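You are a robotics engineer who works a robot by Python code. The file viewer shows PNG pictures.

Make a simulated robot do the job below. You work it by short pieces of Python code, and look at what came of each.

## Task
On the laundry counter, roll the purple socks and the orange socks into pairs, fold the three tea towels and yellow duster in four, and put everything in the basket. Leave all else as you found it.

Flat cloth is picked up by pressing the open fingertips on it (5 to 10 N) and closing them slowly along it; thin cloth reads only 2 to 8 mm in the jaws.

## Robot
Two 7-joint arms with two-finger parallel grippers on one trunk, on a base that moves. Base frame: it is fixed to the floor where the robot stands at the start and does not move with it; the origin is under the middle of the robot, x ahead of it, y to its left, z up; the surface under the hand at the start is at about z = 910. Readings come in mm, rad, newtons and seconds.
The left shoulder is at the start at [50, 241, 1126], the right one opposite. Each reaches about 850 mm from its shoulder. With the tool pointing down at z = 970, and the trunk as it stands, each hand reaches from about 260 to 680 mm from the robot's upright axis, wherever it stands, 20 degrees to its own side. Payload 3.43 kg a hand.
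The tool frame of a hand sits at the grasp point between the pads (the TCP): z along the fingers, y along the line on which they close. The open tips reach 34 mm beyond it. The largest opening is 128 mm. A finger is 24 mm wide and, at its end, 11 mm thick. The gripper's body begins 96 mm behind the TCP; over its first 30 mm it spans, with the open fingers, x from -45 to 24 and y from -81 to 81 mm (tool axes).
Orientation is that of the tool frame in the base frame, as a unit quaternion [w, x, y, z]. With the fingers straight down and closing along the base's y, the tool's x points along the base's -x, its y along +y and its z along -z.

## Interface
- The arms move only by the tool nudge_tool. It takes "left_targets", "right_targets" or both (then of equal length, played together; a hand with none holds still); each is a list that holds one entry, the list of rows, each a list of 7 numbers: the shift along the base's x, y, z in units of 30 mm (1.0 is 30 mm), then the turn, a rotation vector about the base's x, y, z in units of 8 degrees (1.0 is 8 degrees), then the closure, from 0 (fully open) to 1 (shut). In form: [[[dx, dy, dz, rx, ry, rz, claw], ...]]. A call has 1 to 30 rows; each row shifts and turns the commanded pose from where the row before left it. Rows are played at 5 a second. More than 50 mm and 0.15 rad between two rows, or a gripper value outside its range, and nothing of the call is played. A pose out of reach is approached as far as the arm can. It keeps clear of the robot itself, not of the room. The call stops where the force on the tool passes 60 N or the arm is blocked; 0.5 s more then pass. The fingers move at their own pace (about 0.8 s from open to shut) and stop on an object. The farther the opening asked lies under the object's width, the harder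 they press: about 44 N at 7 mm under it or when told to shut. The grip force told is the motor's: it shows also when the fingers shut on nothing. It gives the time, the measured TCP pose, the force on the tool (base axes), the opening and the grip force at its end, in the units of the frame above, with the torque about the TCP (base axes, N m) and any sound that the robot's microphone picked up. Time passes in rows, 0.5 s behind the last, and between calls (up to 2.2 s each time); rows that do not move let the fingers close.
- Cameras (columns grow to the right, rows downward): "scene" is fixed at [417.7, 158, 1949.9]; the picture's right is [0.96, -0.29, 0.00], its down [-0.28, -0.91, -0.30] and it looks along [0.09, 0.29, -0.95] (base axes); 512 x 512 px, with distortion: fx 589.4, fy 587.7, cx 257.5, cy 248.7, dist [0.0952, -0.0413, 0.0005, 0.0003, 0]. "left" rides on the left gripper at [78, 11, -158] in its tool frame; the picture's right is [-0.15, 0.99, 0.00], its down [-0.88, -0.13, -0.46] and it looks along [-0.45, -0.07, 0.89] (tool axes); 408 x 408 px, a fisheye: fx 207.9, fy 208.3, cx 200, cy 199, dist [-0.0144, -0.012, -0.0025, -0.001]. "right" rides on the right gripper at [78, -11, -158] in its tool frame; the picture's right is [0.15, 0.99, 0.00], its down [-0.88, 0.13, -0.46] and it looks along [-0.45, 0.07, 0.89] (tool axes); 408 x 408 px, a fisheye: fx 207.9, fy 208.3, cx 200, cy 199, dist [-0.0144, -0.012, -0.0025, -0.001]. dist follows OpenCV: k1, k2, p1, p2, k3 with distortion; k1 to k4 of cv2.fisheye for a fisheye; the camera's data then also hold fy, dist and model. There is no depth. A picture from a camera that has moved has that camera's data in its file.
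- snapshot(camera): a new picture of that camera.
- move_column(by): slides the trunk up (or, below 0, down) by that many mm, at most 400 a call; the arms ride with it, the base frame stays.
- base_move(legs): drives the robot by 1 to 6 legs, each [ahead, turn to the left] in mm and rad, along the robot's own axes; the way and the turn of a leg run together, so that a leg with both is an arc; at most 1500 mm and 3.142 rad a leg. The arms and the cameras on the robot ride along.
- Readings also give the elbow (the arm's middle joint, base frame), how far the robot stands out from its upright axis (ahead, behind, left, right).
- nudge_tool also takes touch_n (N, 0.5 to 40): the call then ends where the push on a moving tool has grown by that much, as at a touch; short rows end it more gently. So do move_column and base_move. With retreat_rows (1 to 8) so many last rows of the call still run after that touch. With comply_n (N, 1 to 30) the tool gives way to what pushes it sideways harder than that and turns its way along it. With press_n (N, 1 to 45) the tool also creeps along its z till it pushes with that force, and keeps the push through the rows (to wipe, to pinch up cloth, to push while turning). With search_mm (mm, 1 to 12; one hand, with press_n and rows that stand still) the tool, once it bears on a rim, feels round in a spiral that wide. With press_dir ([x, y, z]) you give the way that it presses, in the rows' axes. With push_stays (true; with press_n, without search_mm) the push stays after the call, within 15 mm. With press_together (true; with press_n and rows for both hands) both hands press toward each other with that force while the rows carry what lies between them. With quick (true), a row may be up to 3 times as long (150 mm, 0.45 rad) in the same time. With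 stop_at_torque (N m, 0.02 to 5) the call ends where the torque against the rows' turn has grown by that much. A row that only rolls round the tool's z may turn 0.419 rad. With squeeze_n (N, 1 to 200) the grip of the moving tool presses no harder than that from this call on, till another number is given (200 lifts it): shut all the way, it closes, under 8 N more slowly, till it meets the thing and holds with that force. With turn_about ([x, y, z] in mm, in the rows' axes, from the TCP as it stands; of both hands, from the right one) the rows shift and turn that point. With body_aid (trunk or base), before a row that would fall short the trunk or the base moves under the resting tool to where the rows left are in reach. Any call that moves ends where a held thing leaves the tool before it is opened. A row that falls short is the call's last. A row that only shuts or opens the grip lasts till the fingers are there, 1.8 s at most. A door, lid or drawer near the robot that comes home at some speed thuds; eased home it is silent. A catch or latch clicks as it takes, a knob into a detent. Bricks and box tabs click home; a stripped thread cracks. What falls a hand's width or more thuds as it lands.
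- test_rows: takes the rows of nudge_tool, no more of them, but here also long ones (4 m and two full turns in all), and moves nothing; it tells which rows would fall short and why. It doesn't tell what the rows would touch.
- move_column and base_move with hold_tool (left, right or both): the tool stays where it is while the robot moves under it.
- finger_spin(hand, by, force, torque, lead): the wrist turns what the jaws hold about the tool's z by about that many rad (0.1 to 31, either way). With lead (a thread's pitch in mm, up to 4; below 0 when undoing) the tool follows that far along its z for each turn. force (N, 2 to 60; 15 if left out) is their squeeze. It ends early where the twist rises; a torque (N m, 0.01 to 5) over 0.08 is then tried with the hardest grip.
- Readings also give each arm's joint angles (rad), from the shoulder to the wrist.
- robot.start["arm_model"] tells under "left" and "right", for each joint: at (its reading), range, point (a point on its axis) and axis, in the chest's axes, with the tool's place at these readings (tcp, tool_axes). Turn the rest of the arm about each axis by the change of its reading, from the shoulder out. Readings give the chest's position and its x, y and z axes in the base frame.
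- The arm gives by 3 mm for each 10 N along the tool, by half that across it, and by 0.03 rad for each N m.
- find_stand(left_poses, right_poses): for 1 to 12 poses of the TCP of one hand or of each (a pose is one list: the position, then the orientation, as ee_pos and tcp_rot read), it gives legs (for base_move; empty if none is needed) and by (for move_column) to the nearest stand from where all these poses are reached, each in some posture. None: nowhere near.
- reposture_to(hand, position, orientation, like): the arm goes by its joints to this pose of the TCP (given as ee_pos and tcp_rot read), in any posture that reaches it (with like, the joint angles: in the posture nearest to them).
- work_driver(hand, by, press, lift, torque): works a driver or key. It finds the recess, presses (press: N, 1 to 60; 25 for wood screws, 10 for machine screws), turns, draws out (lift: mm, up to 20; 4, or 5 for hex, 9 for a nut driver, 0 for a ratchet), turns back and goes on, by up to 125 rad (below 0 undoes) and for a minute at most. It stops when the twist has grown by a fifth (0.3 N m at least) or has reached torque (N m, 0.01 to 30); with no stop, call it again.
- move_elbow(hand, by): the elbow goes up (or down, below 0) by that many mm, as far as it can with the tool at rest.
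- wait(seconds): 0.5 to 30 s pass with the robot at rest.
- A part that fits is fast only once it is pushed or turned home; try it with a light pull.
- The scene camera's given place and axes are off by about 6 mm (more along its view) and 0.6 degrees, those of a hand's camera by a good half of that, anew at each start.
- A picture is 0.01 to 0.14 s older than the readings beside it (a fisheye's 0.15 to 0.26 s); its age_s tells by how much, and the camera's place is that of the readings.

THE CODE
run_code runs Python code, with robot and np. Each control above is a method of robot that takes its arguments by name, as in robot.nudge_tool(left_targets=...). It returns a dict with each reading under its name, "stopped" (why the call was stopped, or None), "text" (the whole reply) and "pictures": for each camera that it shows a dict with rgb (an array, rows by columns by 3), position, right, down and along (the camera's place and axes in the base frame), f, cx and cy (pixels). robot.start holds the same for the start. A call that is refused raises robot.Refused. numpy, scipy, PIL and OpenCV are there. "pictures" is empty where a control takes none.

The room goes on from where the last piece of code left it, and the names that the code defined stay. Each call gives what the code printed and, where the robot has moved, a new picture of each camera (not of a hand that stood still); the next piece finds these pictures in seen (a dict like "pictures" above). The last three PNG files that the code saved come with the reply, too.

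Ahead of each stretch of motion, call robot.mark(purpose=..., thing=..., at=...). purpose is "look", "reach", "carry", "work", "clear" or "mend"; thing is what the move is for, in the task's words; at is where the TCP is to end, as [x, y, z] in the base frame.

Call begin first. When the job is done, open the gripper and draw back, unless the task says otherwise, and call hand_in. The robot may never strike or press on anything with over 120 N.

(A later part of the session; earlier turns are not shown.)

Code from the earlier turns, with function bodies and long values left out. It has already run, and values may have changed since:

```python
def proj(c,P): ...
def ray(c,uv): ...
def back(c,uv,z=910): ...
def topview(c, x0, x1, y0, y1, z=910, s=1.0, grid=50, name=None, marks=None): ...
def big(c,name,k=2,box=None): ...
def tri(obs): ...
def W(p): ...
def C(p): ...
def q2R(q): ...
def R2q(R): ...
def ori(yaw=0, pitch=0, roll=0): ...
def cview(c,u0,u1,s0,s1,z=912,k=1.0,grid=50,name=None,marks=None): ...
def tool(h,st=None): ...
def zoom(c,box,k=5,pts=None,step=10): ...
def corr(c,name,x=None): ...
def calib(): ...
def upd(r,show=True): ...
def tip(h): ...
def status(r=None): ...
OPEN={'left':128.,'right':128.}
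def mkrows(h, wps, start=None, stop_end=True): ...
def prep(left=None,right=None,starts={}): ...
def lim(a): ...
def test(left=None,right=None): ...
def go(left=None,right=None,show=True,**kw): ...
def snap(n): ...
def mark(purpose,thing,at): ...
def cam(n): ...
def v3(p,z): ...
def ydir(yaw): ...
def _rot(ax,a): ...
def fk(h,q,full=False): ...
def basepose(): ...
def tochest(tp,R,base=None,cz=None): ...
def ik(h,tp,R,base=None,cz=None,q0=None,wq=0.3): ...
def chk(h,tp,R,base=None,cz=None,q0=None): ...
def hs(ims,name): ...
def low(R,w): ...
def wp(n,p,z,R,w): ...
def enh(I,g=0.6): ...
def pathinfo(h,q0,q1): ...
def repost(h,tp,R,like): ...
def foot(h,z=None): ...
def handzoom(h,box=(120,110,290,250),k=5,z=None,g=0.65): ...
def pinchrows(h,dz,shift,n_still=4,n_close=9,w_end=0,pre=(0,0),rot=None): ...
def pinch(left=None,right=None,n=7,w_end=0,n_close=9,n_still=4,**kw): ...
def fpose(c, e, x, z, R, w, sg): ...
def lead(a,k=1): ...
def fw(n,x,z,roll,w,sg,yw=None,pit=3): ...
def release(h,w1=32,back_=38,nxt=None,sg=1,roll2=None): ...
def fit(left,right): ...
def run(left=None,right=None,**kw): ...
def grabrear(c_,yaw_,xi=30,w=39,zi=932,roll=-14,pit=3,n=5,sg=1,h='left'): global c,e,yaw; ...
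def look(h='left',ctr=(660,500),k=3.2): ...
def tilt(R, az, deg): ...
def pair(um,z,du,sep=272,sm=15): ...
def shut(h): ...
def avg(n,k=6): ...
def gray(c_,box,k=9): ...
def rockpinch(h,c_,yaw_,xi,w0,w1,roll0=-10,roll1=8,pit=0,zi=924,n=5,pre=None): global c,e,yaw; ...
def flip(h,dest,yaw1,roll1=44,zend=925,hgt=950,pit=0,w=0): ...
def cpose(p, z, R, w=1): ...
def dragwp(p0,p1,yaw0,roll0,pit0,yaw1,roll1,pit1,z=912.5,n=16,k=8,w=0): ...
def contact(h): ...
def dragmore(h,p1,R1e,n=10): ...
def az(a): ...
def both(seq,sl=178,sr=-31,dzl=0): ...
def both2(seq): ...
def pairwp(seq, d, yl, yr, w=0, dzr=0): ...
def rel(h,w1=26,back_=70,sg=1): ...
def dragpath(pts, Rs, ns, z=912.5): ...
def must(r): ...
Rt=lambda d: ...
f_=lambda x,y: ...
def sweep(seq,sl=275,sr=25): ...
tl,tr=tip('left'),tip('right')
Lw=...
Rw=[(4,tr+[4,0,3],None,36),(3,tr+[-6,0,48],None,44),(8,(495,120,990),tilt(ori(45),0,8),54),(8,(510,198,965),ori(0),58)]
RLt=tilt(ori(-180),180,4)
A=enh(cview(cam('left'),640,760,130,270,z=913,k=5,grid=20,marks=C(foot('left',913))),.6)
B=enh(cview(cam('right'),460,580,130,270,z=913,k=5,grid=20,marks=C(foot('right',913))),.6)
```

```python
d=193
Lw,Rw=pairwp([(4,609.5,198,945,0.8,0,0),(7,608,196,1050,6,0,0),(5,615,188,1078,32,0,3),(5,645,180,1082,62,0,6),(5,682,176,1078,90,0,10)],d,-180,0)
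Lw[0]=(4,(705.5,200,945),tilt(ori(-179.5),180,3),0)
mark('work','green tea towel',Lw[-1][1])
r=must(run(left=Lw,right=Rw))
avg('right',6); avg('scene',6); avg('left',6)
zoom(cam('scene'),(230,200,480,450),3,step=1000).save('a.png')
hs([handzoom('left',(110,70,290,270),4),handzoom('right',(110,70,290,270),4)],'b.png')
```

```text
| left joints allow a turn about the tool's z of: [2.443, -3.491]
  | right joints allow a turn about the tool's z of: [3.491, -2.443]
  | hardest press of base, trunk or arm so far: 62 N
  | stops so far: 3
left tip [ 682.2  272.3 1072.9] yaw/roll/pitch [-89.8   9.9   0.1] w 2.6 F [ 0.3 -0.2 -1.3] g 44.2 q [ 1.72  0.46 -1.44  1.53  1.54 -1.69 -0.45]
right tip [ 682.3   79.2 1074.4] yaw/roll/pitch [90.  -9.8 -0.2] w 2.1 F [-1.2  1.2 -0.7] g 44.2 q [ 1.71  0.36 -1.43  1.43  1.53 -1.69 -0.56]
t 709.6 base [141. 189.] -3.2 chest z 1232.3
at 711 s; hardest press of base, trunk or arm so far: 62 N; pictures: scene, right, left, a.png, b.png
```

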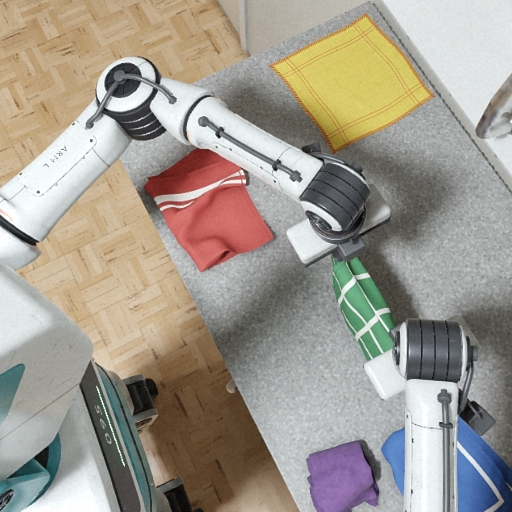

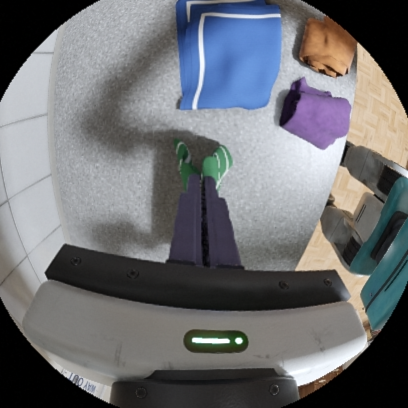

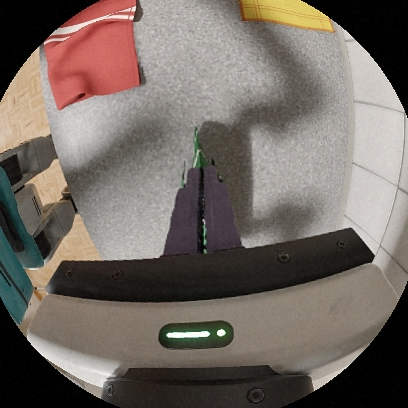

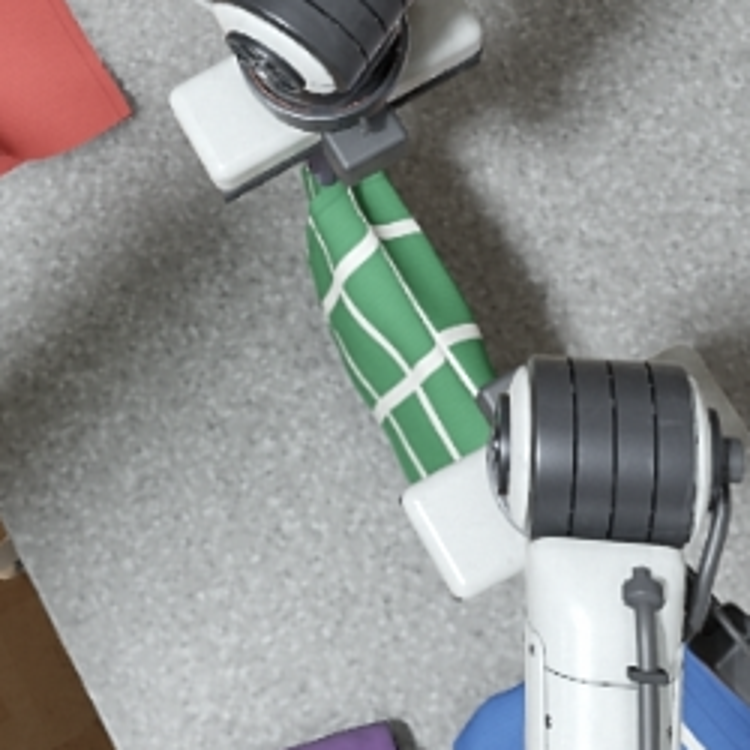

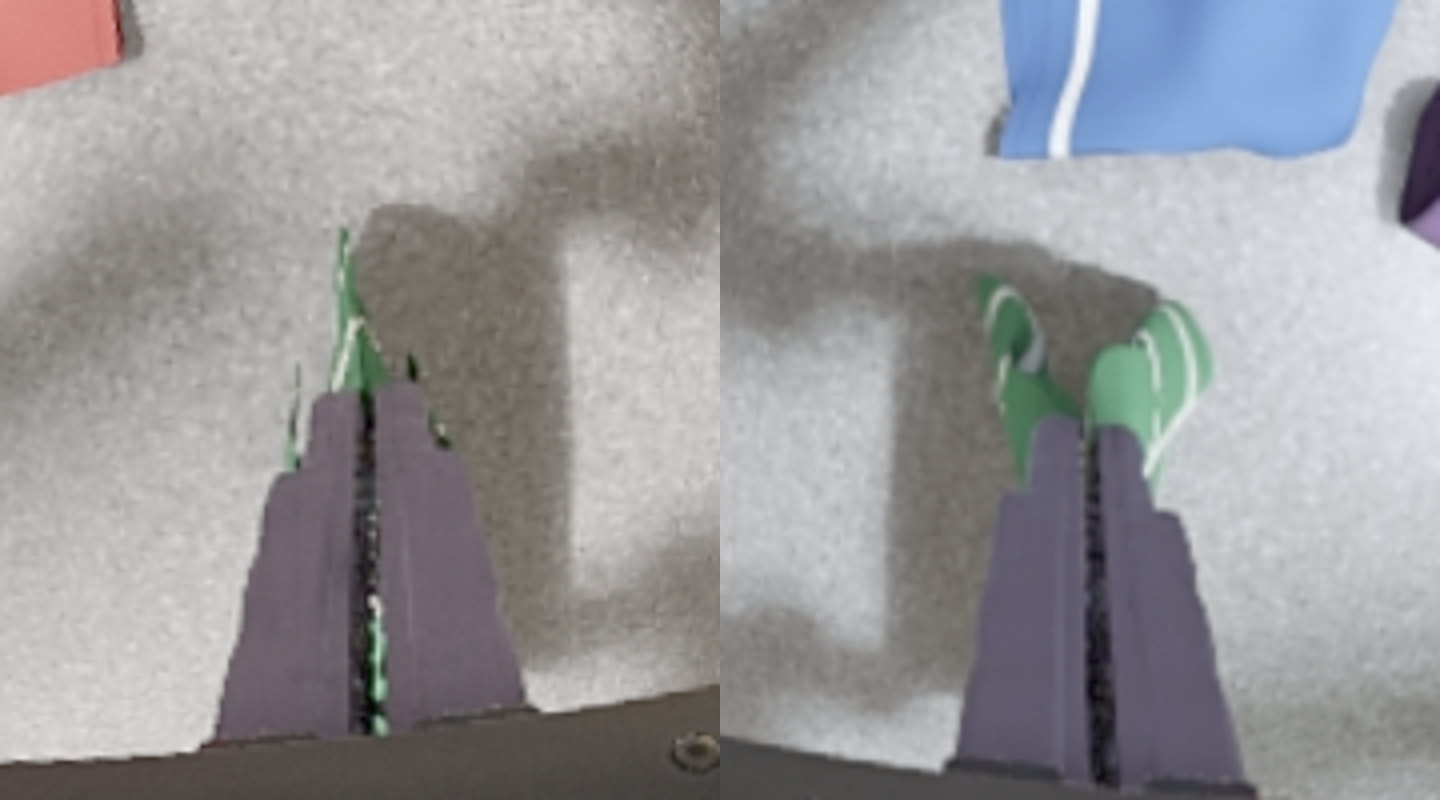

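```python
seq=[(3,660,176,1056,90,0,11),(2,638,176,1044,90,0,11),(3,597,175,1028,90,0,12),(3,561,175,1000,90,0,13),(3,531,175,964,90,0,14),(3,508,175,937,90,0,15),(4,484,175,923,90,0,15)]
Lw,Rw=pairwp(seq,193,-180,0)
mark('work','green tea towel',Lw[-1][1])
r=must(run(left=Lw,right=Rw))
avg('right',4); avg('scene',8); avg('left',4)
cview(cam('scene'),430,700,-20,420,z=915,k=3,grid=50).save('a.png')
hs([handzoom('left',(150,90,370,270),4),handzoom('right',(40,100,260,280),4)],'b.png')
```

```text
| left joints allow a turn about the tool's z of: [3.491, -2.967]
  | right joints allow a turn about the tool's z of: [3.142, -3.316]
  | hardest press of base, trunk or arm so far: 62 N
  | stops so far: 3
left tip [484.9 271.5 924.4] yaw/roll/pitch [-90.   15.1   0.6] w 2.6 F [0.4 0.4 0.5] g 44.2 q [ 1.47  0.58 -1.68  2.39  1.14 -1.59  0.3 ]
right tip [484.6  79.  924. ] yaw/roll/pitch [ 90.1 -15.3  -0. ] w 2.3 F [1.2 1.3 4. ] g 44.1 q [ 1.44  0.57 -1.65  2.35  1.13 -1.59  0.16]
t 715.0 base [141. 189.] -3.2 chest z 1232.4
at 715 s; hardest press of base, trunk or arm so far: 62 N; pictures: scene, right, left, a.png, b.png
```

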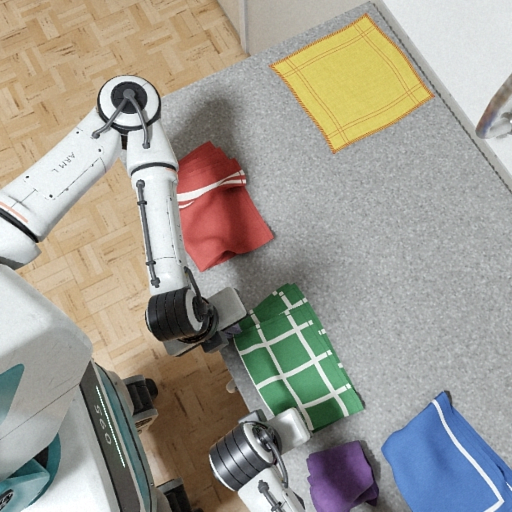

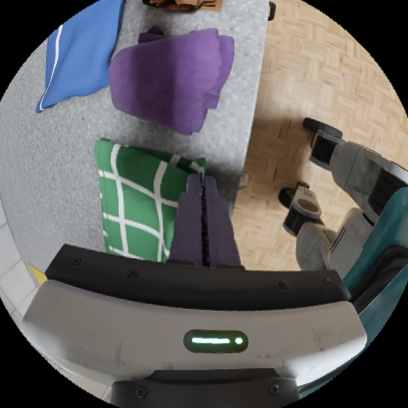

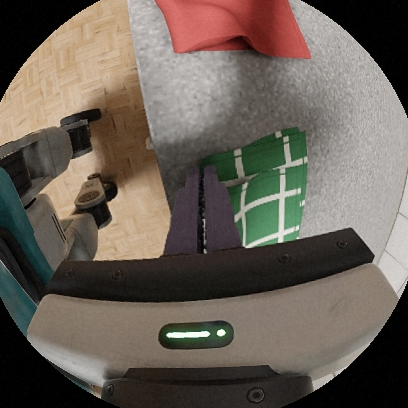

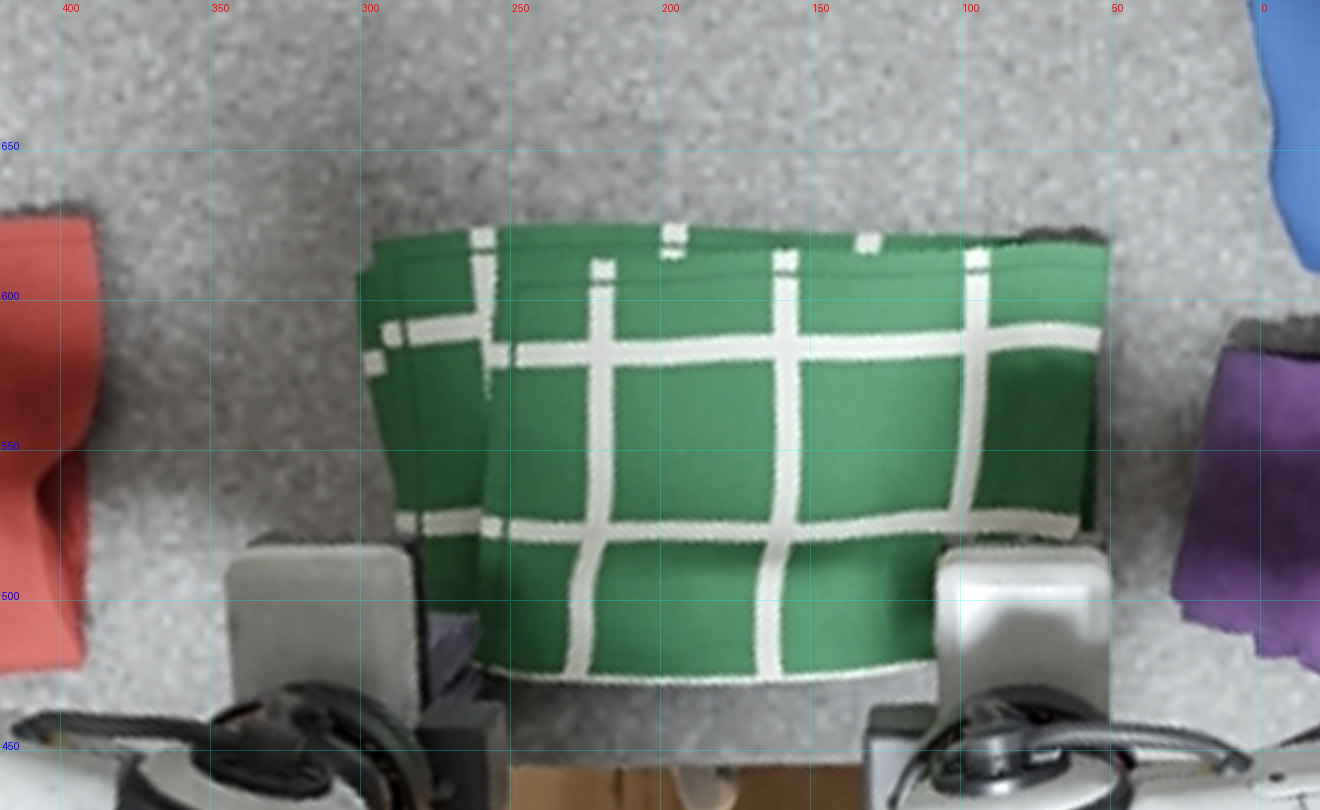

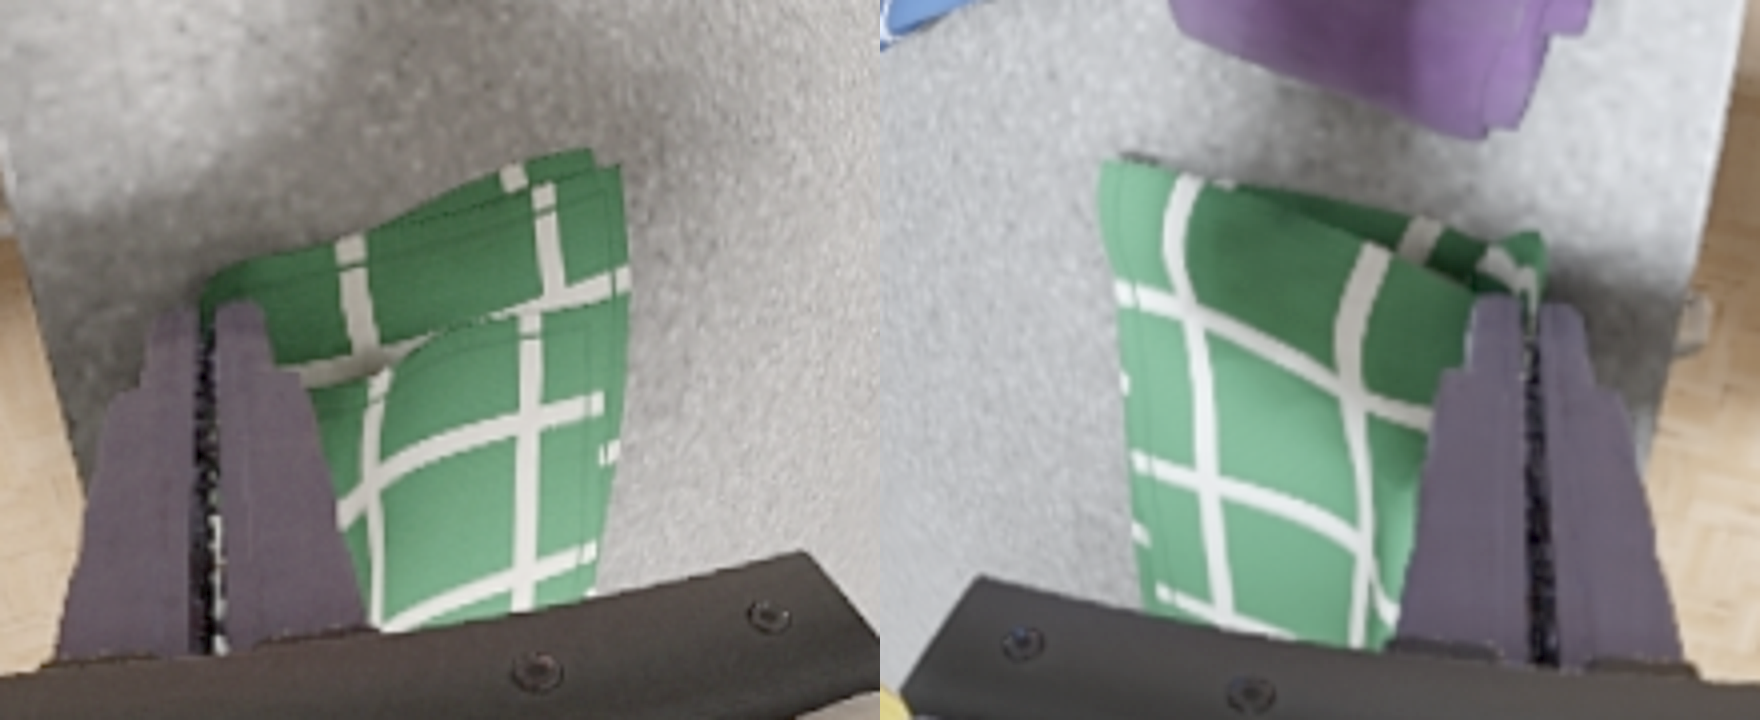

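```python
for hd in (-3.2,0,2):
  for sc_ in (170,190,215):
    for ln in (0,12):
        out=[]
        for h,s_,R_ in (('left',sc_+94,tilt(ori(-90),-90,ln)),('right',sc_-94,tilt(ori(90),90,ln))):
            q,e=ik(h,(752,s_,912),R_,base=(141,189,hd)); out.append('%s q2 %.2f q4 %.2f e %.1f'%(h,q[1],q[3],e))
        print(hd,sc_,ln,out)
R1=tilt(ori(-90),0,28)
for p_,R_ in (((880,520),R1),((800,320),tilt(ori(-100),-10,22)),((712,100),tilt(ori(-110),-20,15)),((712,100),tilt(ori(-88),-30,20))):
    chk('left',cpose(p_,912,R_),R_)
avg('scene',8); cview(cam('scene'),770,1070,460,770,z=912,k=3,grid=20).save('a.png')
```

```text
-3.2 170 0 ['left q2 0.18 q4 0.84 e 0.0', 'right q2 0.04 q4 0.64 e 0.0']
-3.2 170 12 ['left q2 0.32 q4 0.95 e 0.0', 'right q2 0.18 q4 0.75 e 0.0']
-3.2 190 0 ['left q2 0.24 q4 0.89 e 0.0', 'right q2 -0.03 q4 0.58 e 0.0']
-3.2 190 12 ['left q2 0.37 q4 0.98 e 0.0', 'right q2 0.13 q4 0.72 e 0.0']
-3.2 215 0 ['left q2 0.30 q4 0.94 e 0.0', 'right q2 -0.12 q4 0.47 e 0.1']
-3.2 215 12 ['left q2 0.43 q4 1.00 e 0.0', 'right q2 0.06 q4 0.67 e 0.0']
0 170 0 ['left q2 0.05 q4 0.69 e 0.0', 'right q2 0.17 q4 0.80 e 0.0']
0 170 12 ['left q2 0.21 q4 0.83 e 0.0', 'right q2 0.30 q4 0.89 e 0.0']
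0 190 0 ['left q2 0.12 q4 0.75 e 0.0', 'right q2 0.11 q4 0.75 e 0.0']
0 190 12 ['left q2 0.26 q4 0.86 e 0.0', 'right q2 0.25 q4 0.86 e 0.0']
0 215 0 ['left q2 0.19 q4 0.81 e 0.0', 'right q2 0.03 q4 0.67 e 0.0']
0 215 12 ['left q2 0.32 q4 0.89 e 0.0', 'right q2 0.19 q4 0.82 e 0.0']
2 170 0 ['left q2 -0.03 q4 0.58 e 0.0', 'right q2 0.24 q4 0.88 e 0.0']
2 170 12 ['left q2 0.13 q4 0.74 e 0.0', 'right q2 0.37 q4 0.96 e 0.0']
2 190 0 ['left q2 0.03 q4 0.66 e 0.0', 'right q2 0.19 q4 0.84 e 0.0']
2 190 12 ['left q2 0.18 q4 0.78 e 0.0', 'right q2 0.32 q4 0.93 e 0.0']
2 215 0 ['left q2 0.11 q4 0.72 e 0.0', 'right q2 0.11 q4 0.77 e 0.0']
2 215 12 ['left q2 0.24 q4 0.81 e 0.0', 'right q2 0.26 q4 0.90 e 0.0']
left [888. 520. 916.] base None q [ 1.41  0.64 -1.51  0.87  1.34 -0.99 -1.24] err 0.0
left [809. 318. 916.] base None q [ 1.46  0.49 -1.6   1.26  1.25 -1.16 -0.86] err 0.0
left [721.  97. 914.] base None q [ 1.45 -0.02 -1.57  1.05  1.28 -1.33 -0.76] err 0.0
left [721.  89. 917.] base None q [ 1.43  0.05 -1.57  1.18  1.22 -1.24 -0.3 ] err 0.0
at 715 s; hardest press of base, trunk or arm so far: 62 N; pictures: a.png
```

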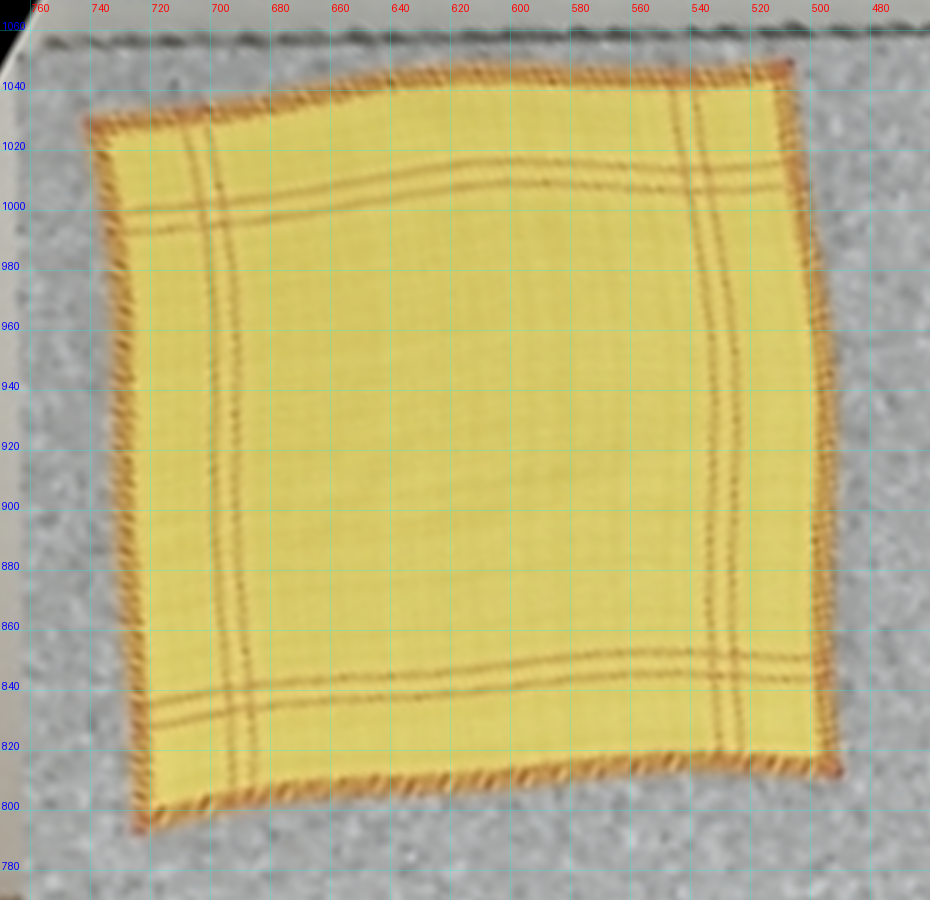

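```python
Rd=tilt(ori(-103),-13,29)
chk('left',cpose((884,530),912,Rd),Rd); chk('left',cpose((715,106),912,Rd),Rd)
Lw=rel('left',26,60,1); Rw=rel('right',26,60,-1)
pD=cpose((884,530),924,Rd)
Lw+=[(7,(660,400,1020),tilt(ori(-96),-5,22),10),(7,pD+[-25,-12,30],Rd,0),(3,pD,Rd,0)]
Rw+=[(7,(520,30,1020),tilt(ori(90),20,12),54),(7,None,None,54),(3,None,None,54)]
mark('reach','yellow duster',pD)
r=must(run(left=Lw,right=Rw,ld=1))
avg('scene',8); avg('left',4)
cview(cam('scene'),430,700,-20,420,z=915,k=3,grid=50).save('a.png')
hs([handzoom('left',(100,60,370,270),4,912)],'b.png')
```

```text
left [892. 528. 917.] base None q [ 1.36  0.65 -1.38  0.77  1.45 -0.98 -1.65] err 0.0
left [723. 104. 917.] base None q [ 1.48  0.09 -1.71  1.38  1.03 -1.22 -0.31] err 0.0
  | left joints allow a turn about the tool's z of: [1.396, -4.538]
  | right joints allow a turn about the tool's z of: [3.142, -2.793]
  | hardest press of base, trunk or arm so far: 62 N
  | stops so far: 3
left tip [891.9 528.1 927.8] yaw/roll/pitch [-102.9   28.9   -0.4] w 0.0 F [-1.4  1.6 -0.9] g 34.3 q [ 1.4   0.68 -1.45  0.82  1.48 -0.98 -1.61]
right tip [ 519.4   29.8 1018.6] yaw/roll/pitch [ 89.3 -11.1   4.2] w 54.3 F [-0.3 -0.1  0.1] g 0.1 q [ 1.59  0.82 -1.4   2.26  1.52 -1.6  -0.18]
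t 720.4 base [141. 189.] -3.0 chest z 1232.3
at 720 s; hardest press of base, trunk or arm so far: 62 N; pictures: scene, right, left, a.png, b.png
```

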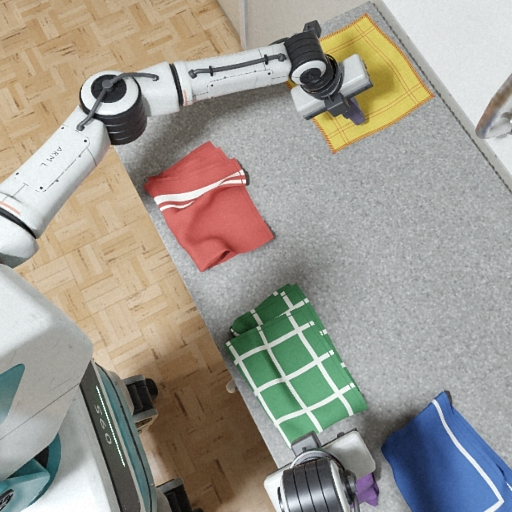

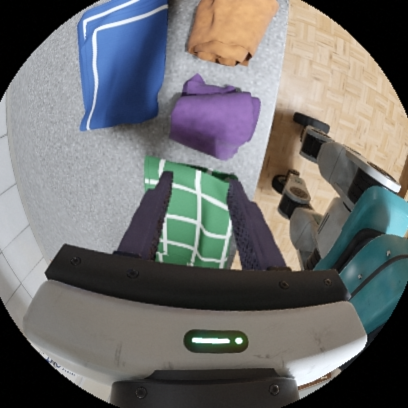

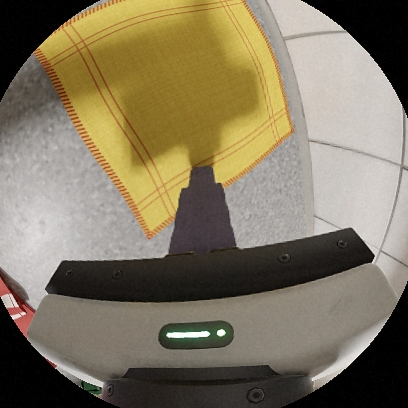

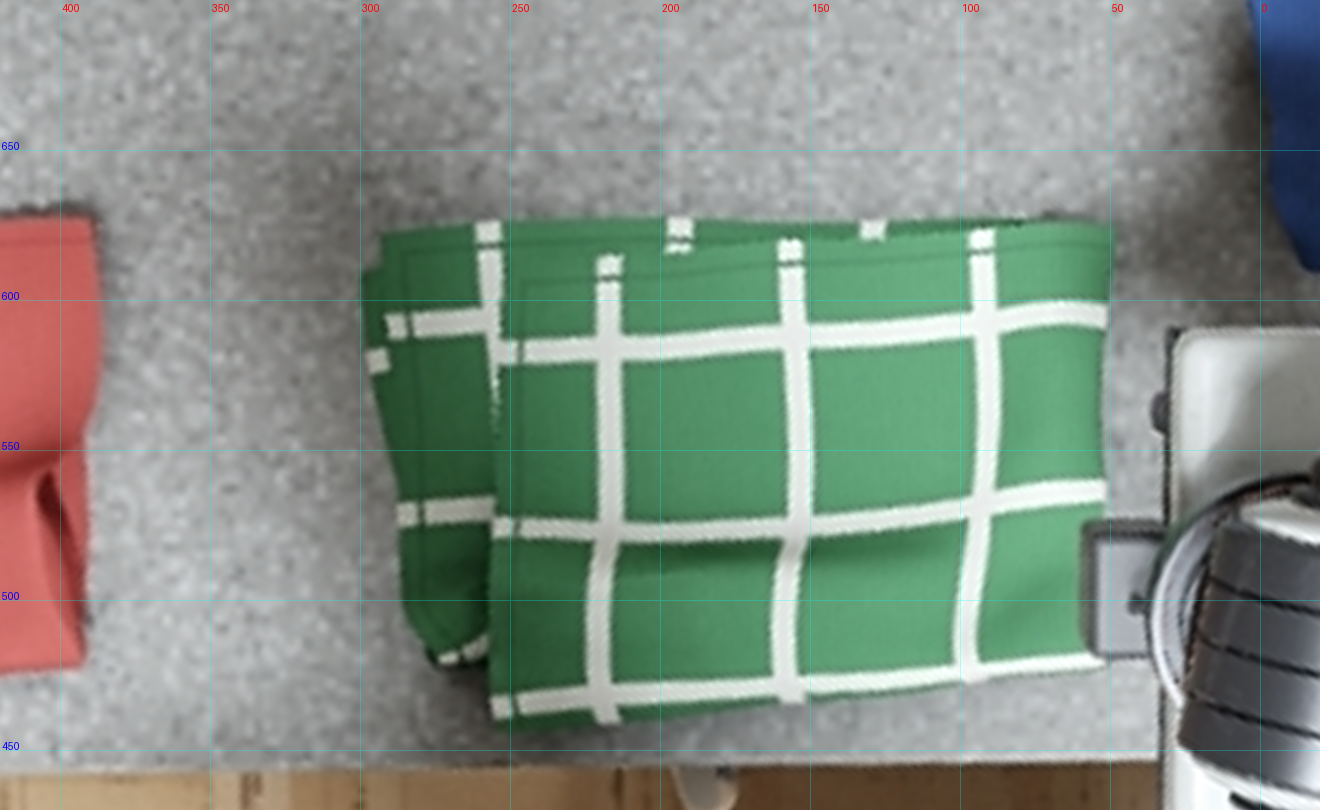

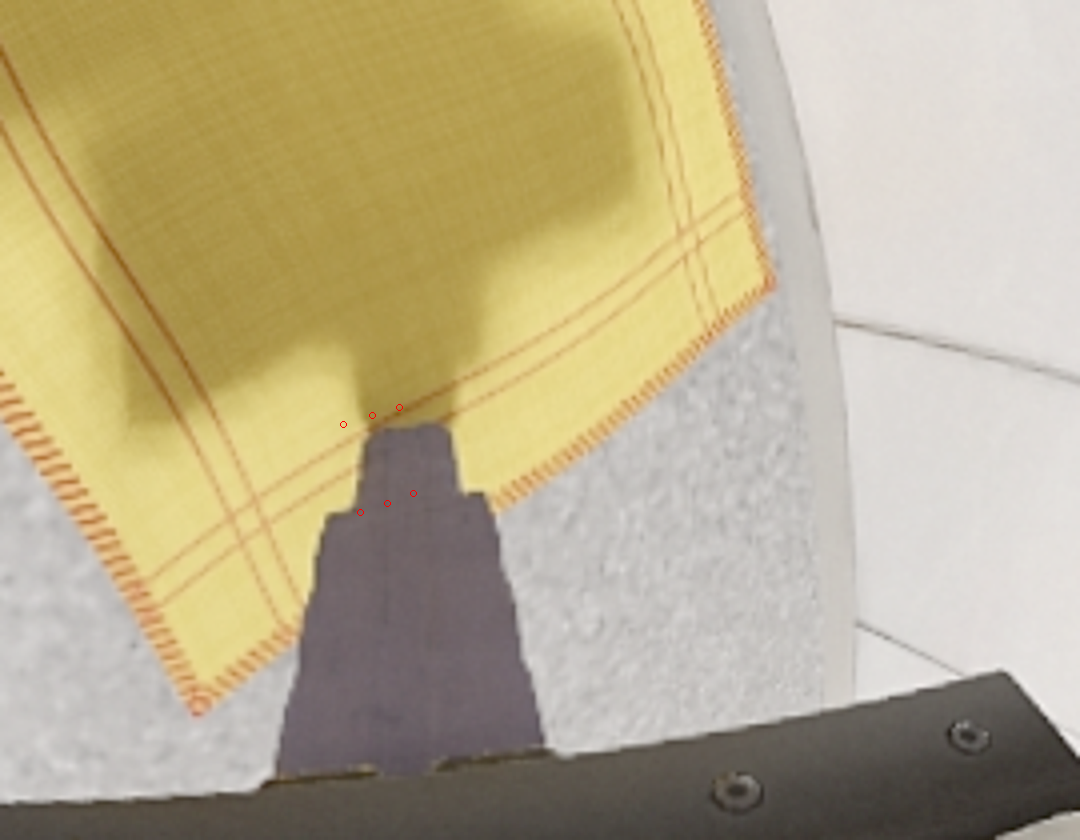

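```python
Rd2=tilt(ori(-105),-15,28)
Lw=[(2,cpose((884,530),914,Rd),Rd,0),(3,None,None,0)]+dragpath([(884,530),(770,250)],[Rd,Rd2],[14],z=914)
mark('carry','yellow duster',(720,107,915))
r=must(run(left=Lw,press_n=6,press_dir=[0,0,-1]))
avg('scene',8); avg('left',4)
hs([cview(cam('scene'),600,1000,100,560,z=912,k=2,grid=50),enh(cview(cam('left'),600,1000,100,560,z=912,k=2,grid=50),.8)],'a.png')
```

```text
| left joints allow a turn about the tool's z of: [2.443, -4.538]
  | hardest press of base, trunk or arm so far: 62 N
  | stops so far: 3
left tip [779.6 248.7 916.1] yaw/roll/pitch [-1.05e+02  2.86e+01 -1.00e-01] w 0.0 F [0.  3.3 6.7] g 34.1 q [ 1.36  0.47 -1.51  1.48  1.   -1.18 -0.68]
right tip [ 519.   29. 1019.] yaw/roll/pitch [ 89.3 -11.1   4.2] w 54.3 F [-0.3  0.7  0.3] g 0.0 q [ 1.59  0.82 -1.4   2.26  1.52 -1.6  -0.19]
t 724.7 base [141. 189.] -3.0 chest z 1232.3
at 725 s; hardest press of base, trunk or arm so far: 62 N; pictures: scene, left, a.png
```

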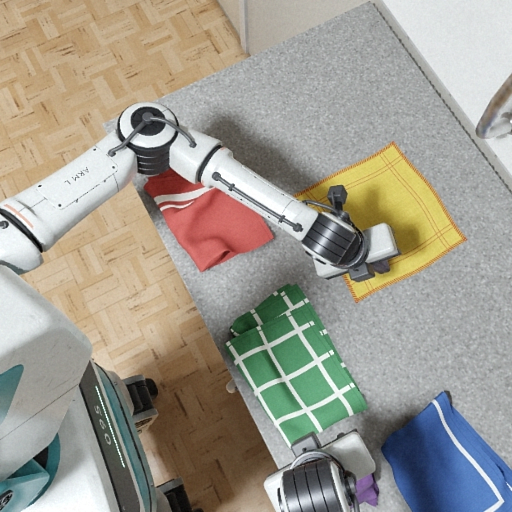

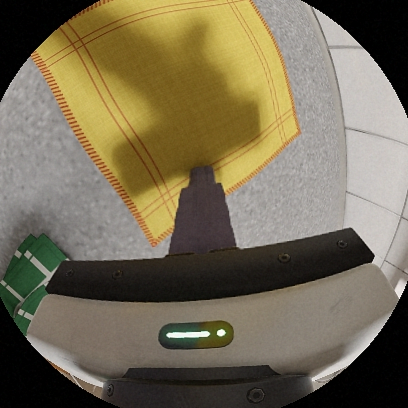

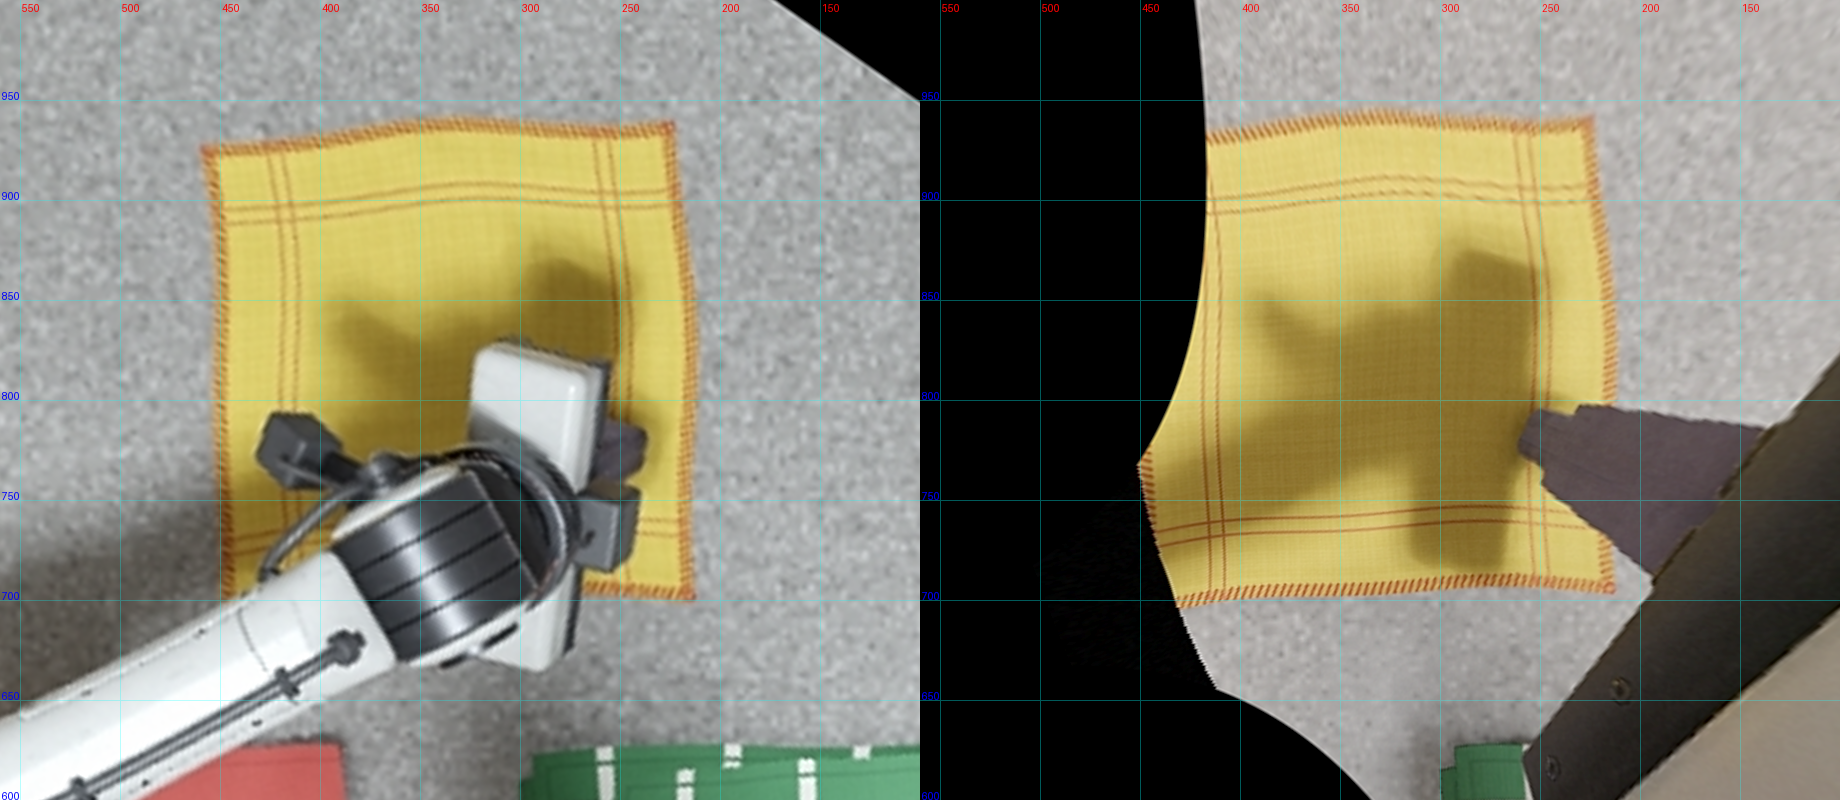

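```python
pl_,zl=contact('left'); print(pl_,zl)
Rd3=tilt(ori(-107),-17,27)
Lw=dragpath([pl_,pl_+[-59,-138]],[tool('left')[1],Rd3],[9],z=zl)
r=must(run(left=Lw,press_n=6,press_dir=[0,0,-1]))
RLp=tilt(ori(-90),-90,6); RRp=tilt(ori(90),90,12)
mark('reach','yellow duster',(754,285,945))
r=must(run(left=[(3,tip('left')+[0,3,32],None,10),(8,(748,280,962),RLp,50),(3,(754,285,945),RLp,50)],
           right=[(3,(530,30,1018),None,52),(8,(735,88,975),RRp,50),(3,(754,97,945),RRp,50)]))
avg('scene',8); avg('left',6); avg('right',6)
hs([enh(cview(cam('left'),610,900,200,340,z=912,k=3,grid=20,marks=C(foot('left',912))),.8),cview(cam('scene'),610,900,40,340,z=912,k=3,grid=20),enh(cview(cam('right'),610,900,40,180,z=912,k=3,grid=20,marks=C(foot('right',912))),.8)],'a.png')
```

```text
[771.55660588 250.89631033] 911.5781505012679
  | left joints allow a turn about the tool's z of: [2.618, -4.189]
  | hardest press of base, trunk or arm so far: 62 N
  | stops so far: 3
left tip [720.2 110.4 915.9] yaw/roll/pitch [-106.9   27.1   -0. ] w 0.0 F [1.  1.8 5.1] g 33.8 q [ 1.35  0.13 -1.52  1.4   0.94 -1.32 -0.49]
right tip [ 519.    29.  1019.1] yaw/roll/pitch [ 89.3 -11.1   4.2] w 54.3 F [-0.1  0.6  0.3] g 0.0 q [ 1.59  0.82 -1.4   2.26  1.52 -1.6  -0.19]
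t 726.8 base [141. 189.] -3.2 chest z 1232.3
  | left joints allow a turn about the tool's z of: [2.094, -3.84]
  | right joints allow a turn about the tool's z of: [4.014, -1.92]
  | hardest press of base, trunk or arm so far: 62 N
  | stops so far: 3
left tip [753.  284.  941.5] yaw/roll/pitch [-90.1  -0.4   6.3] w 49.9 F [-0.9  2.6 -0.6] g 0.1 q [ 1.42  0.31 -1.32  0.96  1.43 -1.58 -0.89]
right tip [754.5  97.  944.4] yaw/roll/pitch [90.4  0.4 11.9] w 51.2 F [-0.5  0.3  0.6] g 0.1 q [ 1.47  0.13 -1.41  0.73  1.58 -1.5  -1.05]
t 730.1 base [141. 189.] -3.2 chest z 1232.3
at 730 s; hardest press of base, trunk or arm so far: 62 N; pictures: scene, right, left, a.png
```

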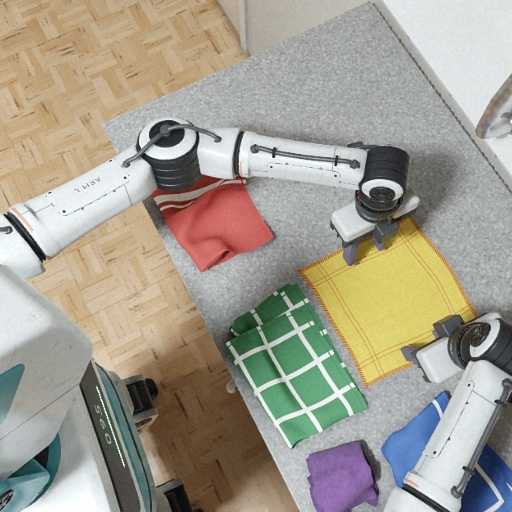

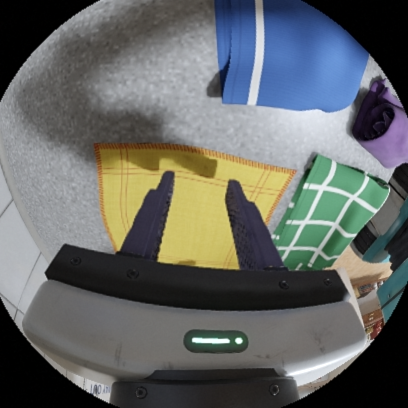

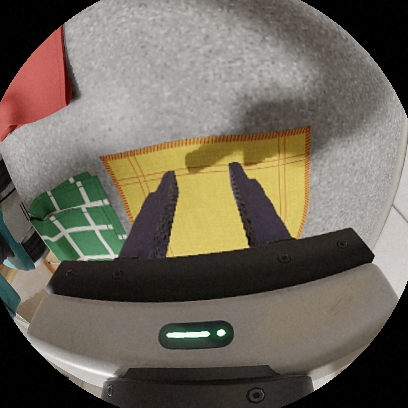

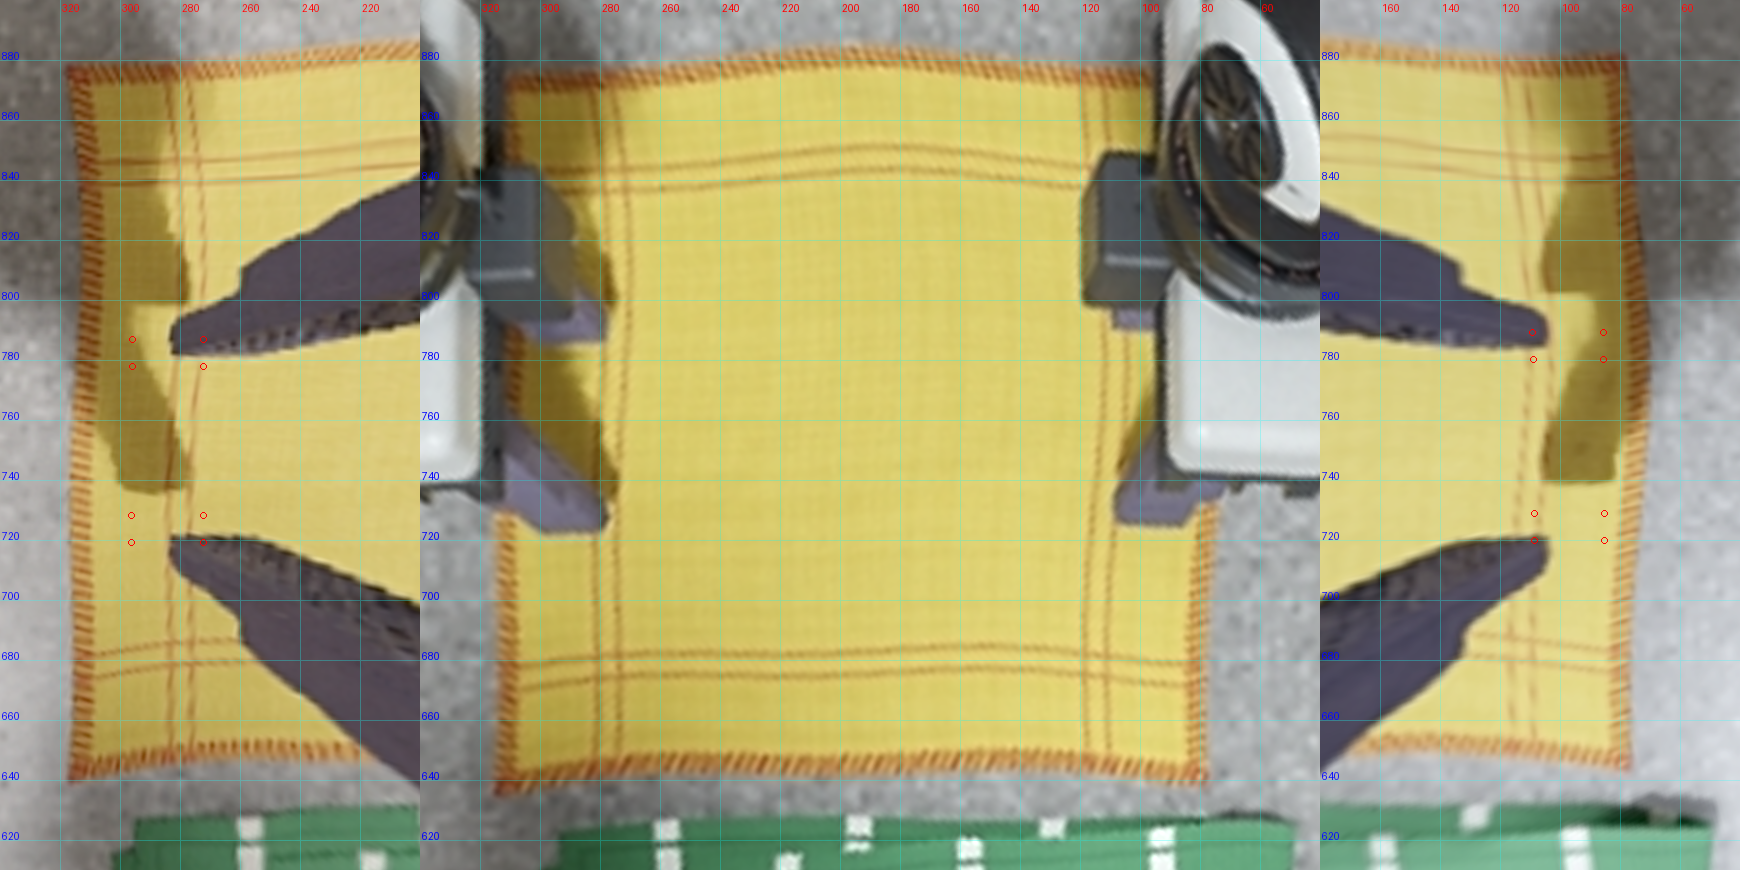

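```python
chk('right',(769,95,912),RRp); chk('left',(766.5,290,912),RLp)
mark('work','yellow duster',(766,290,912))
r=must(run(left=[(4,(766,290,922),RLp,50)],right=[(4,(768.5,97,923),RRp,51)],show=False))
r=pinch(left=(-8,(0,0)),right=(-8,(0,0)),n=7,n_still=3,n_close=8)
avg('scene',8); avg('left',4); avg('right',4)
cview(cam('scene'),610,900,40,340,z=912,k=3,grid=20).save('a.png')
```

```text
right [769  95 912] base None q [ 1.45  0.03 -1.48  0.5   1.64 -1.43 -1.18] err 0.0
left [766. 290. 912.] base None q [ 1.39  0.26 -1.34  0.83  1.4  -1.52 -0.97] err 0.0
  | left joints allow a turn about the tool's z of: [1.92, -4.014]
  | right joints allow a turn about the tool's z of: [4.014, -1.745]
  | hardest press of base, trunk or arm so far: 62 N
  | stops so far: 3
left tip [766.  289.9 912.6] yaw/roll/pitch [-90.1   0.3   5.9] w 7.3 F [-2.7  0.2  7.5] g 8.3 q [ 1.38  0.27 -1.33  0.86  1.39 -1.53 -0.96]
right tip [767.6  97.8 913.8] yaw/roll/pitch [90.  -0.7 12.2] w 2.3 F [-0.8 -0.4  6.4] g 37.6 q [ 1.43  0.07 -1.4   0.59  1.55 -1.44 -1.13]
t 740.2 base [141. 189.] -3.2 chest z 1232.3
at 740 s; hardest press of base, trunk or arm so far: 62 N; pictures: scene, right, left, a.png
```

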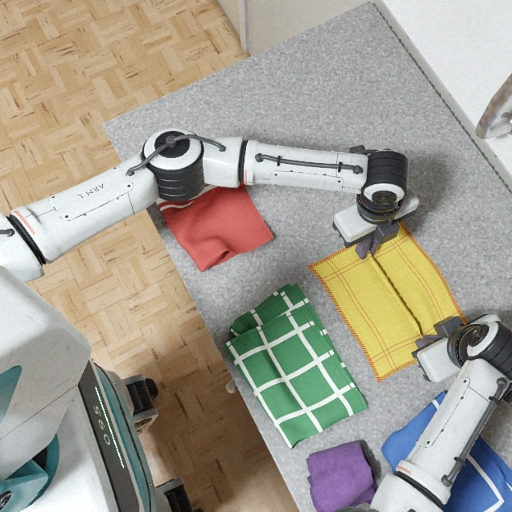

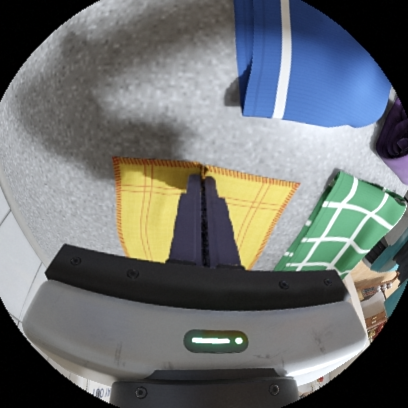

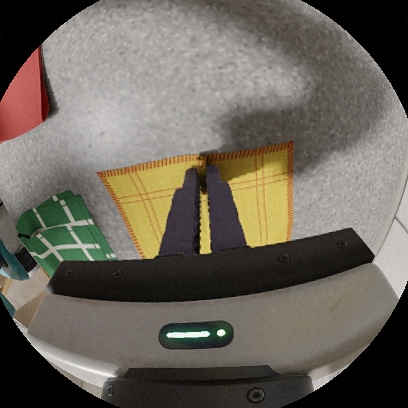

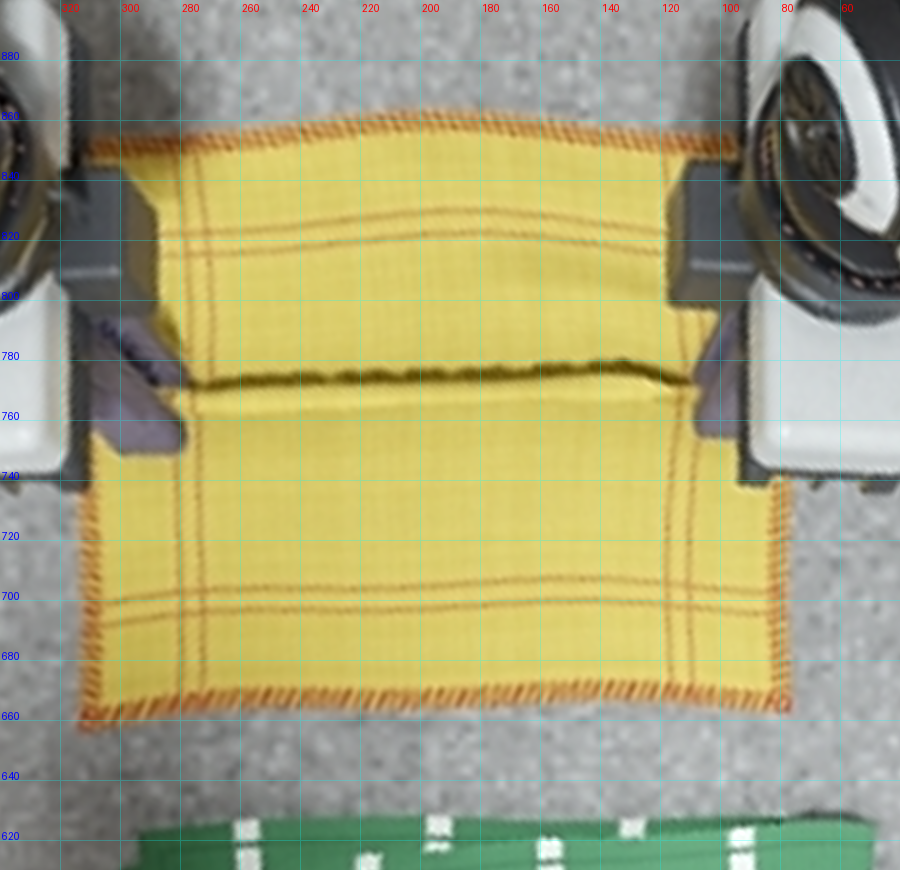

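```python
def dw(seq,sl=290.5,sr=96.5):
    return [(n,(u,sl,z),tilt(tilt(ori(-90),-90,6),0,t_),0) for n,u,z,t_ in seq],[(n,(u,sr,z),tilt(tilt(ori(90),90,11),0,t_),0) for n,u,z,t_ in seq]
Lw,Rw=dw([(3,767,935,2),(7,790,1034,14)])
mark('work','yellow duster',(790,290,1034))
r=must(run(left=Lw,right=Rw))
avg('right',6); avg('scene',4); avg('left',6)
hs([handzoom('left',(110,70,290,270),4),handzoom('right',(110,70,290,270),4)],'b.png')
```

```text
| left joints allow a turn about the tool's z of: [2.094, -3.84]
  | right joints allow a turn about the tool's z of: [3.84, -2.094]
  | hardest press of base, trunk or arm so far: 62 N
  | stops so far: 3
left tip [ 790.4  291.  1029.1] yaw/roll/pitch [-90.1  13.4   5.8] w 7.3 F [-0.8 -0.  -1.8] g 7.7 q [ 1.52  0.39 -1.26  1.14  1.31 -1.57 -0.82]
right tip [ 790.2   96.3 1029.3] yaw/roll/pitch [ 89.8 -13.4  11.1] w 2.3 F [-0.2  2.3 -0.7] g 38.2 q [ 1.58  0.23 -1.38  0.96  1.48 -1.43 -0.92]
t 743.0 base [141. 189.] -3.2 chest z 1232.3
at 744 s; hardest press of base, trunk or arm so far: 62 N; pictures: scene, right, left, b.png
```

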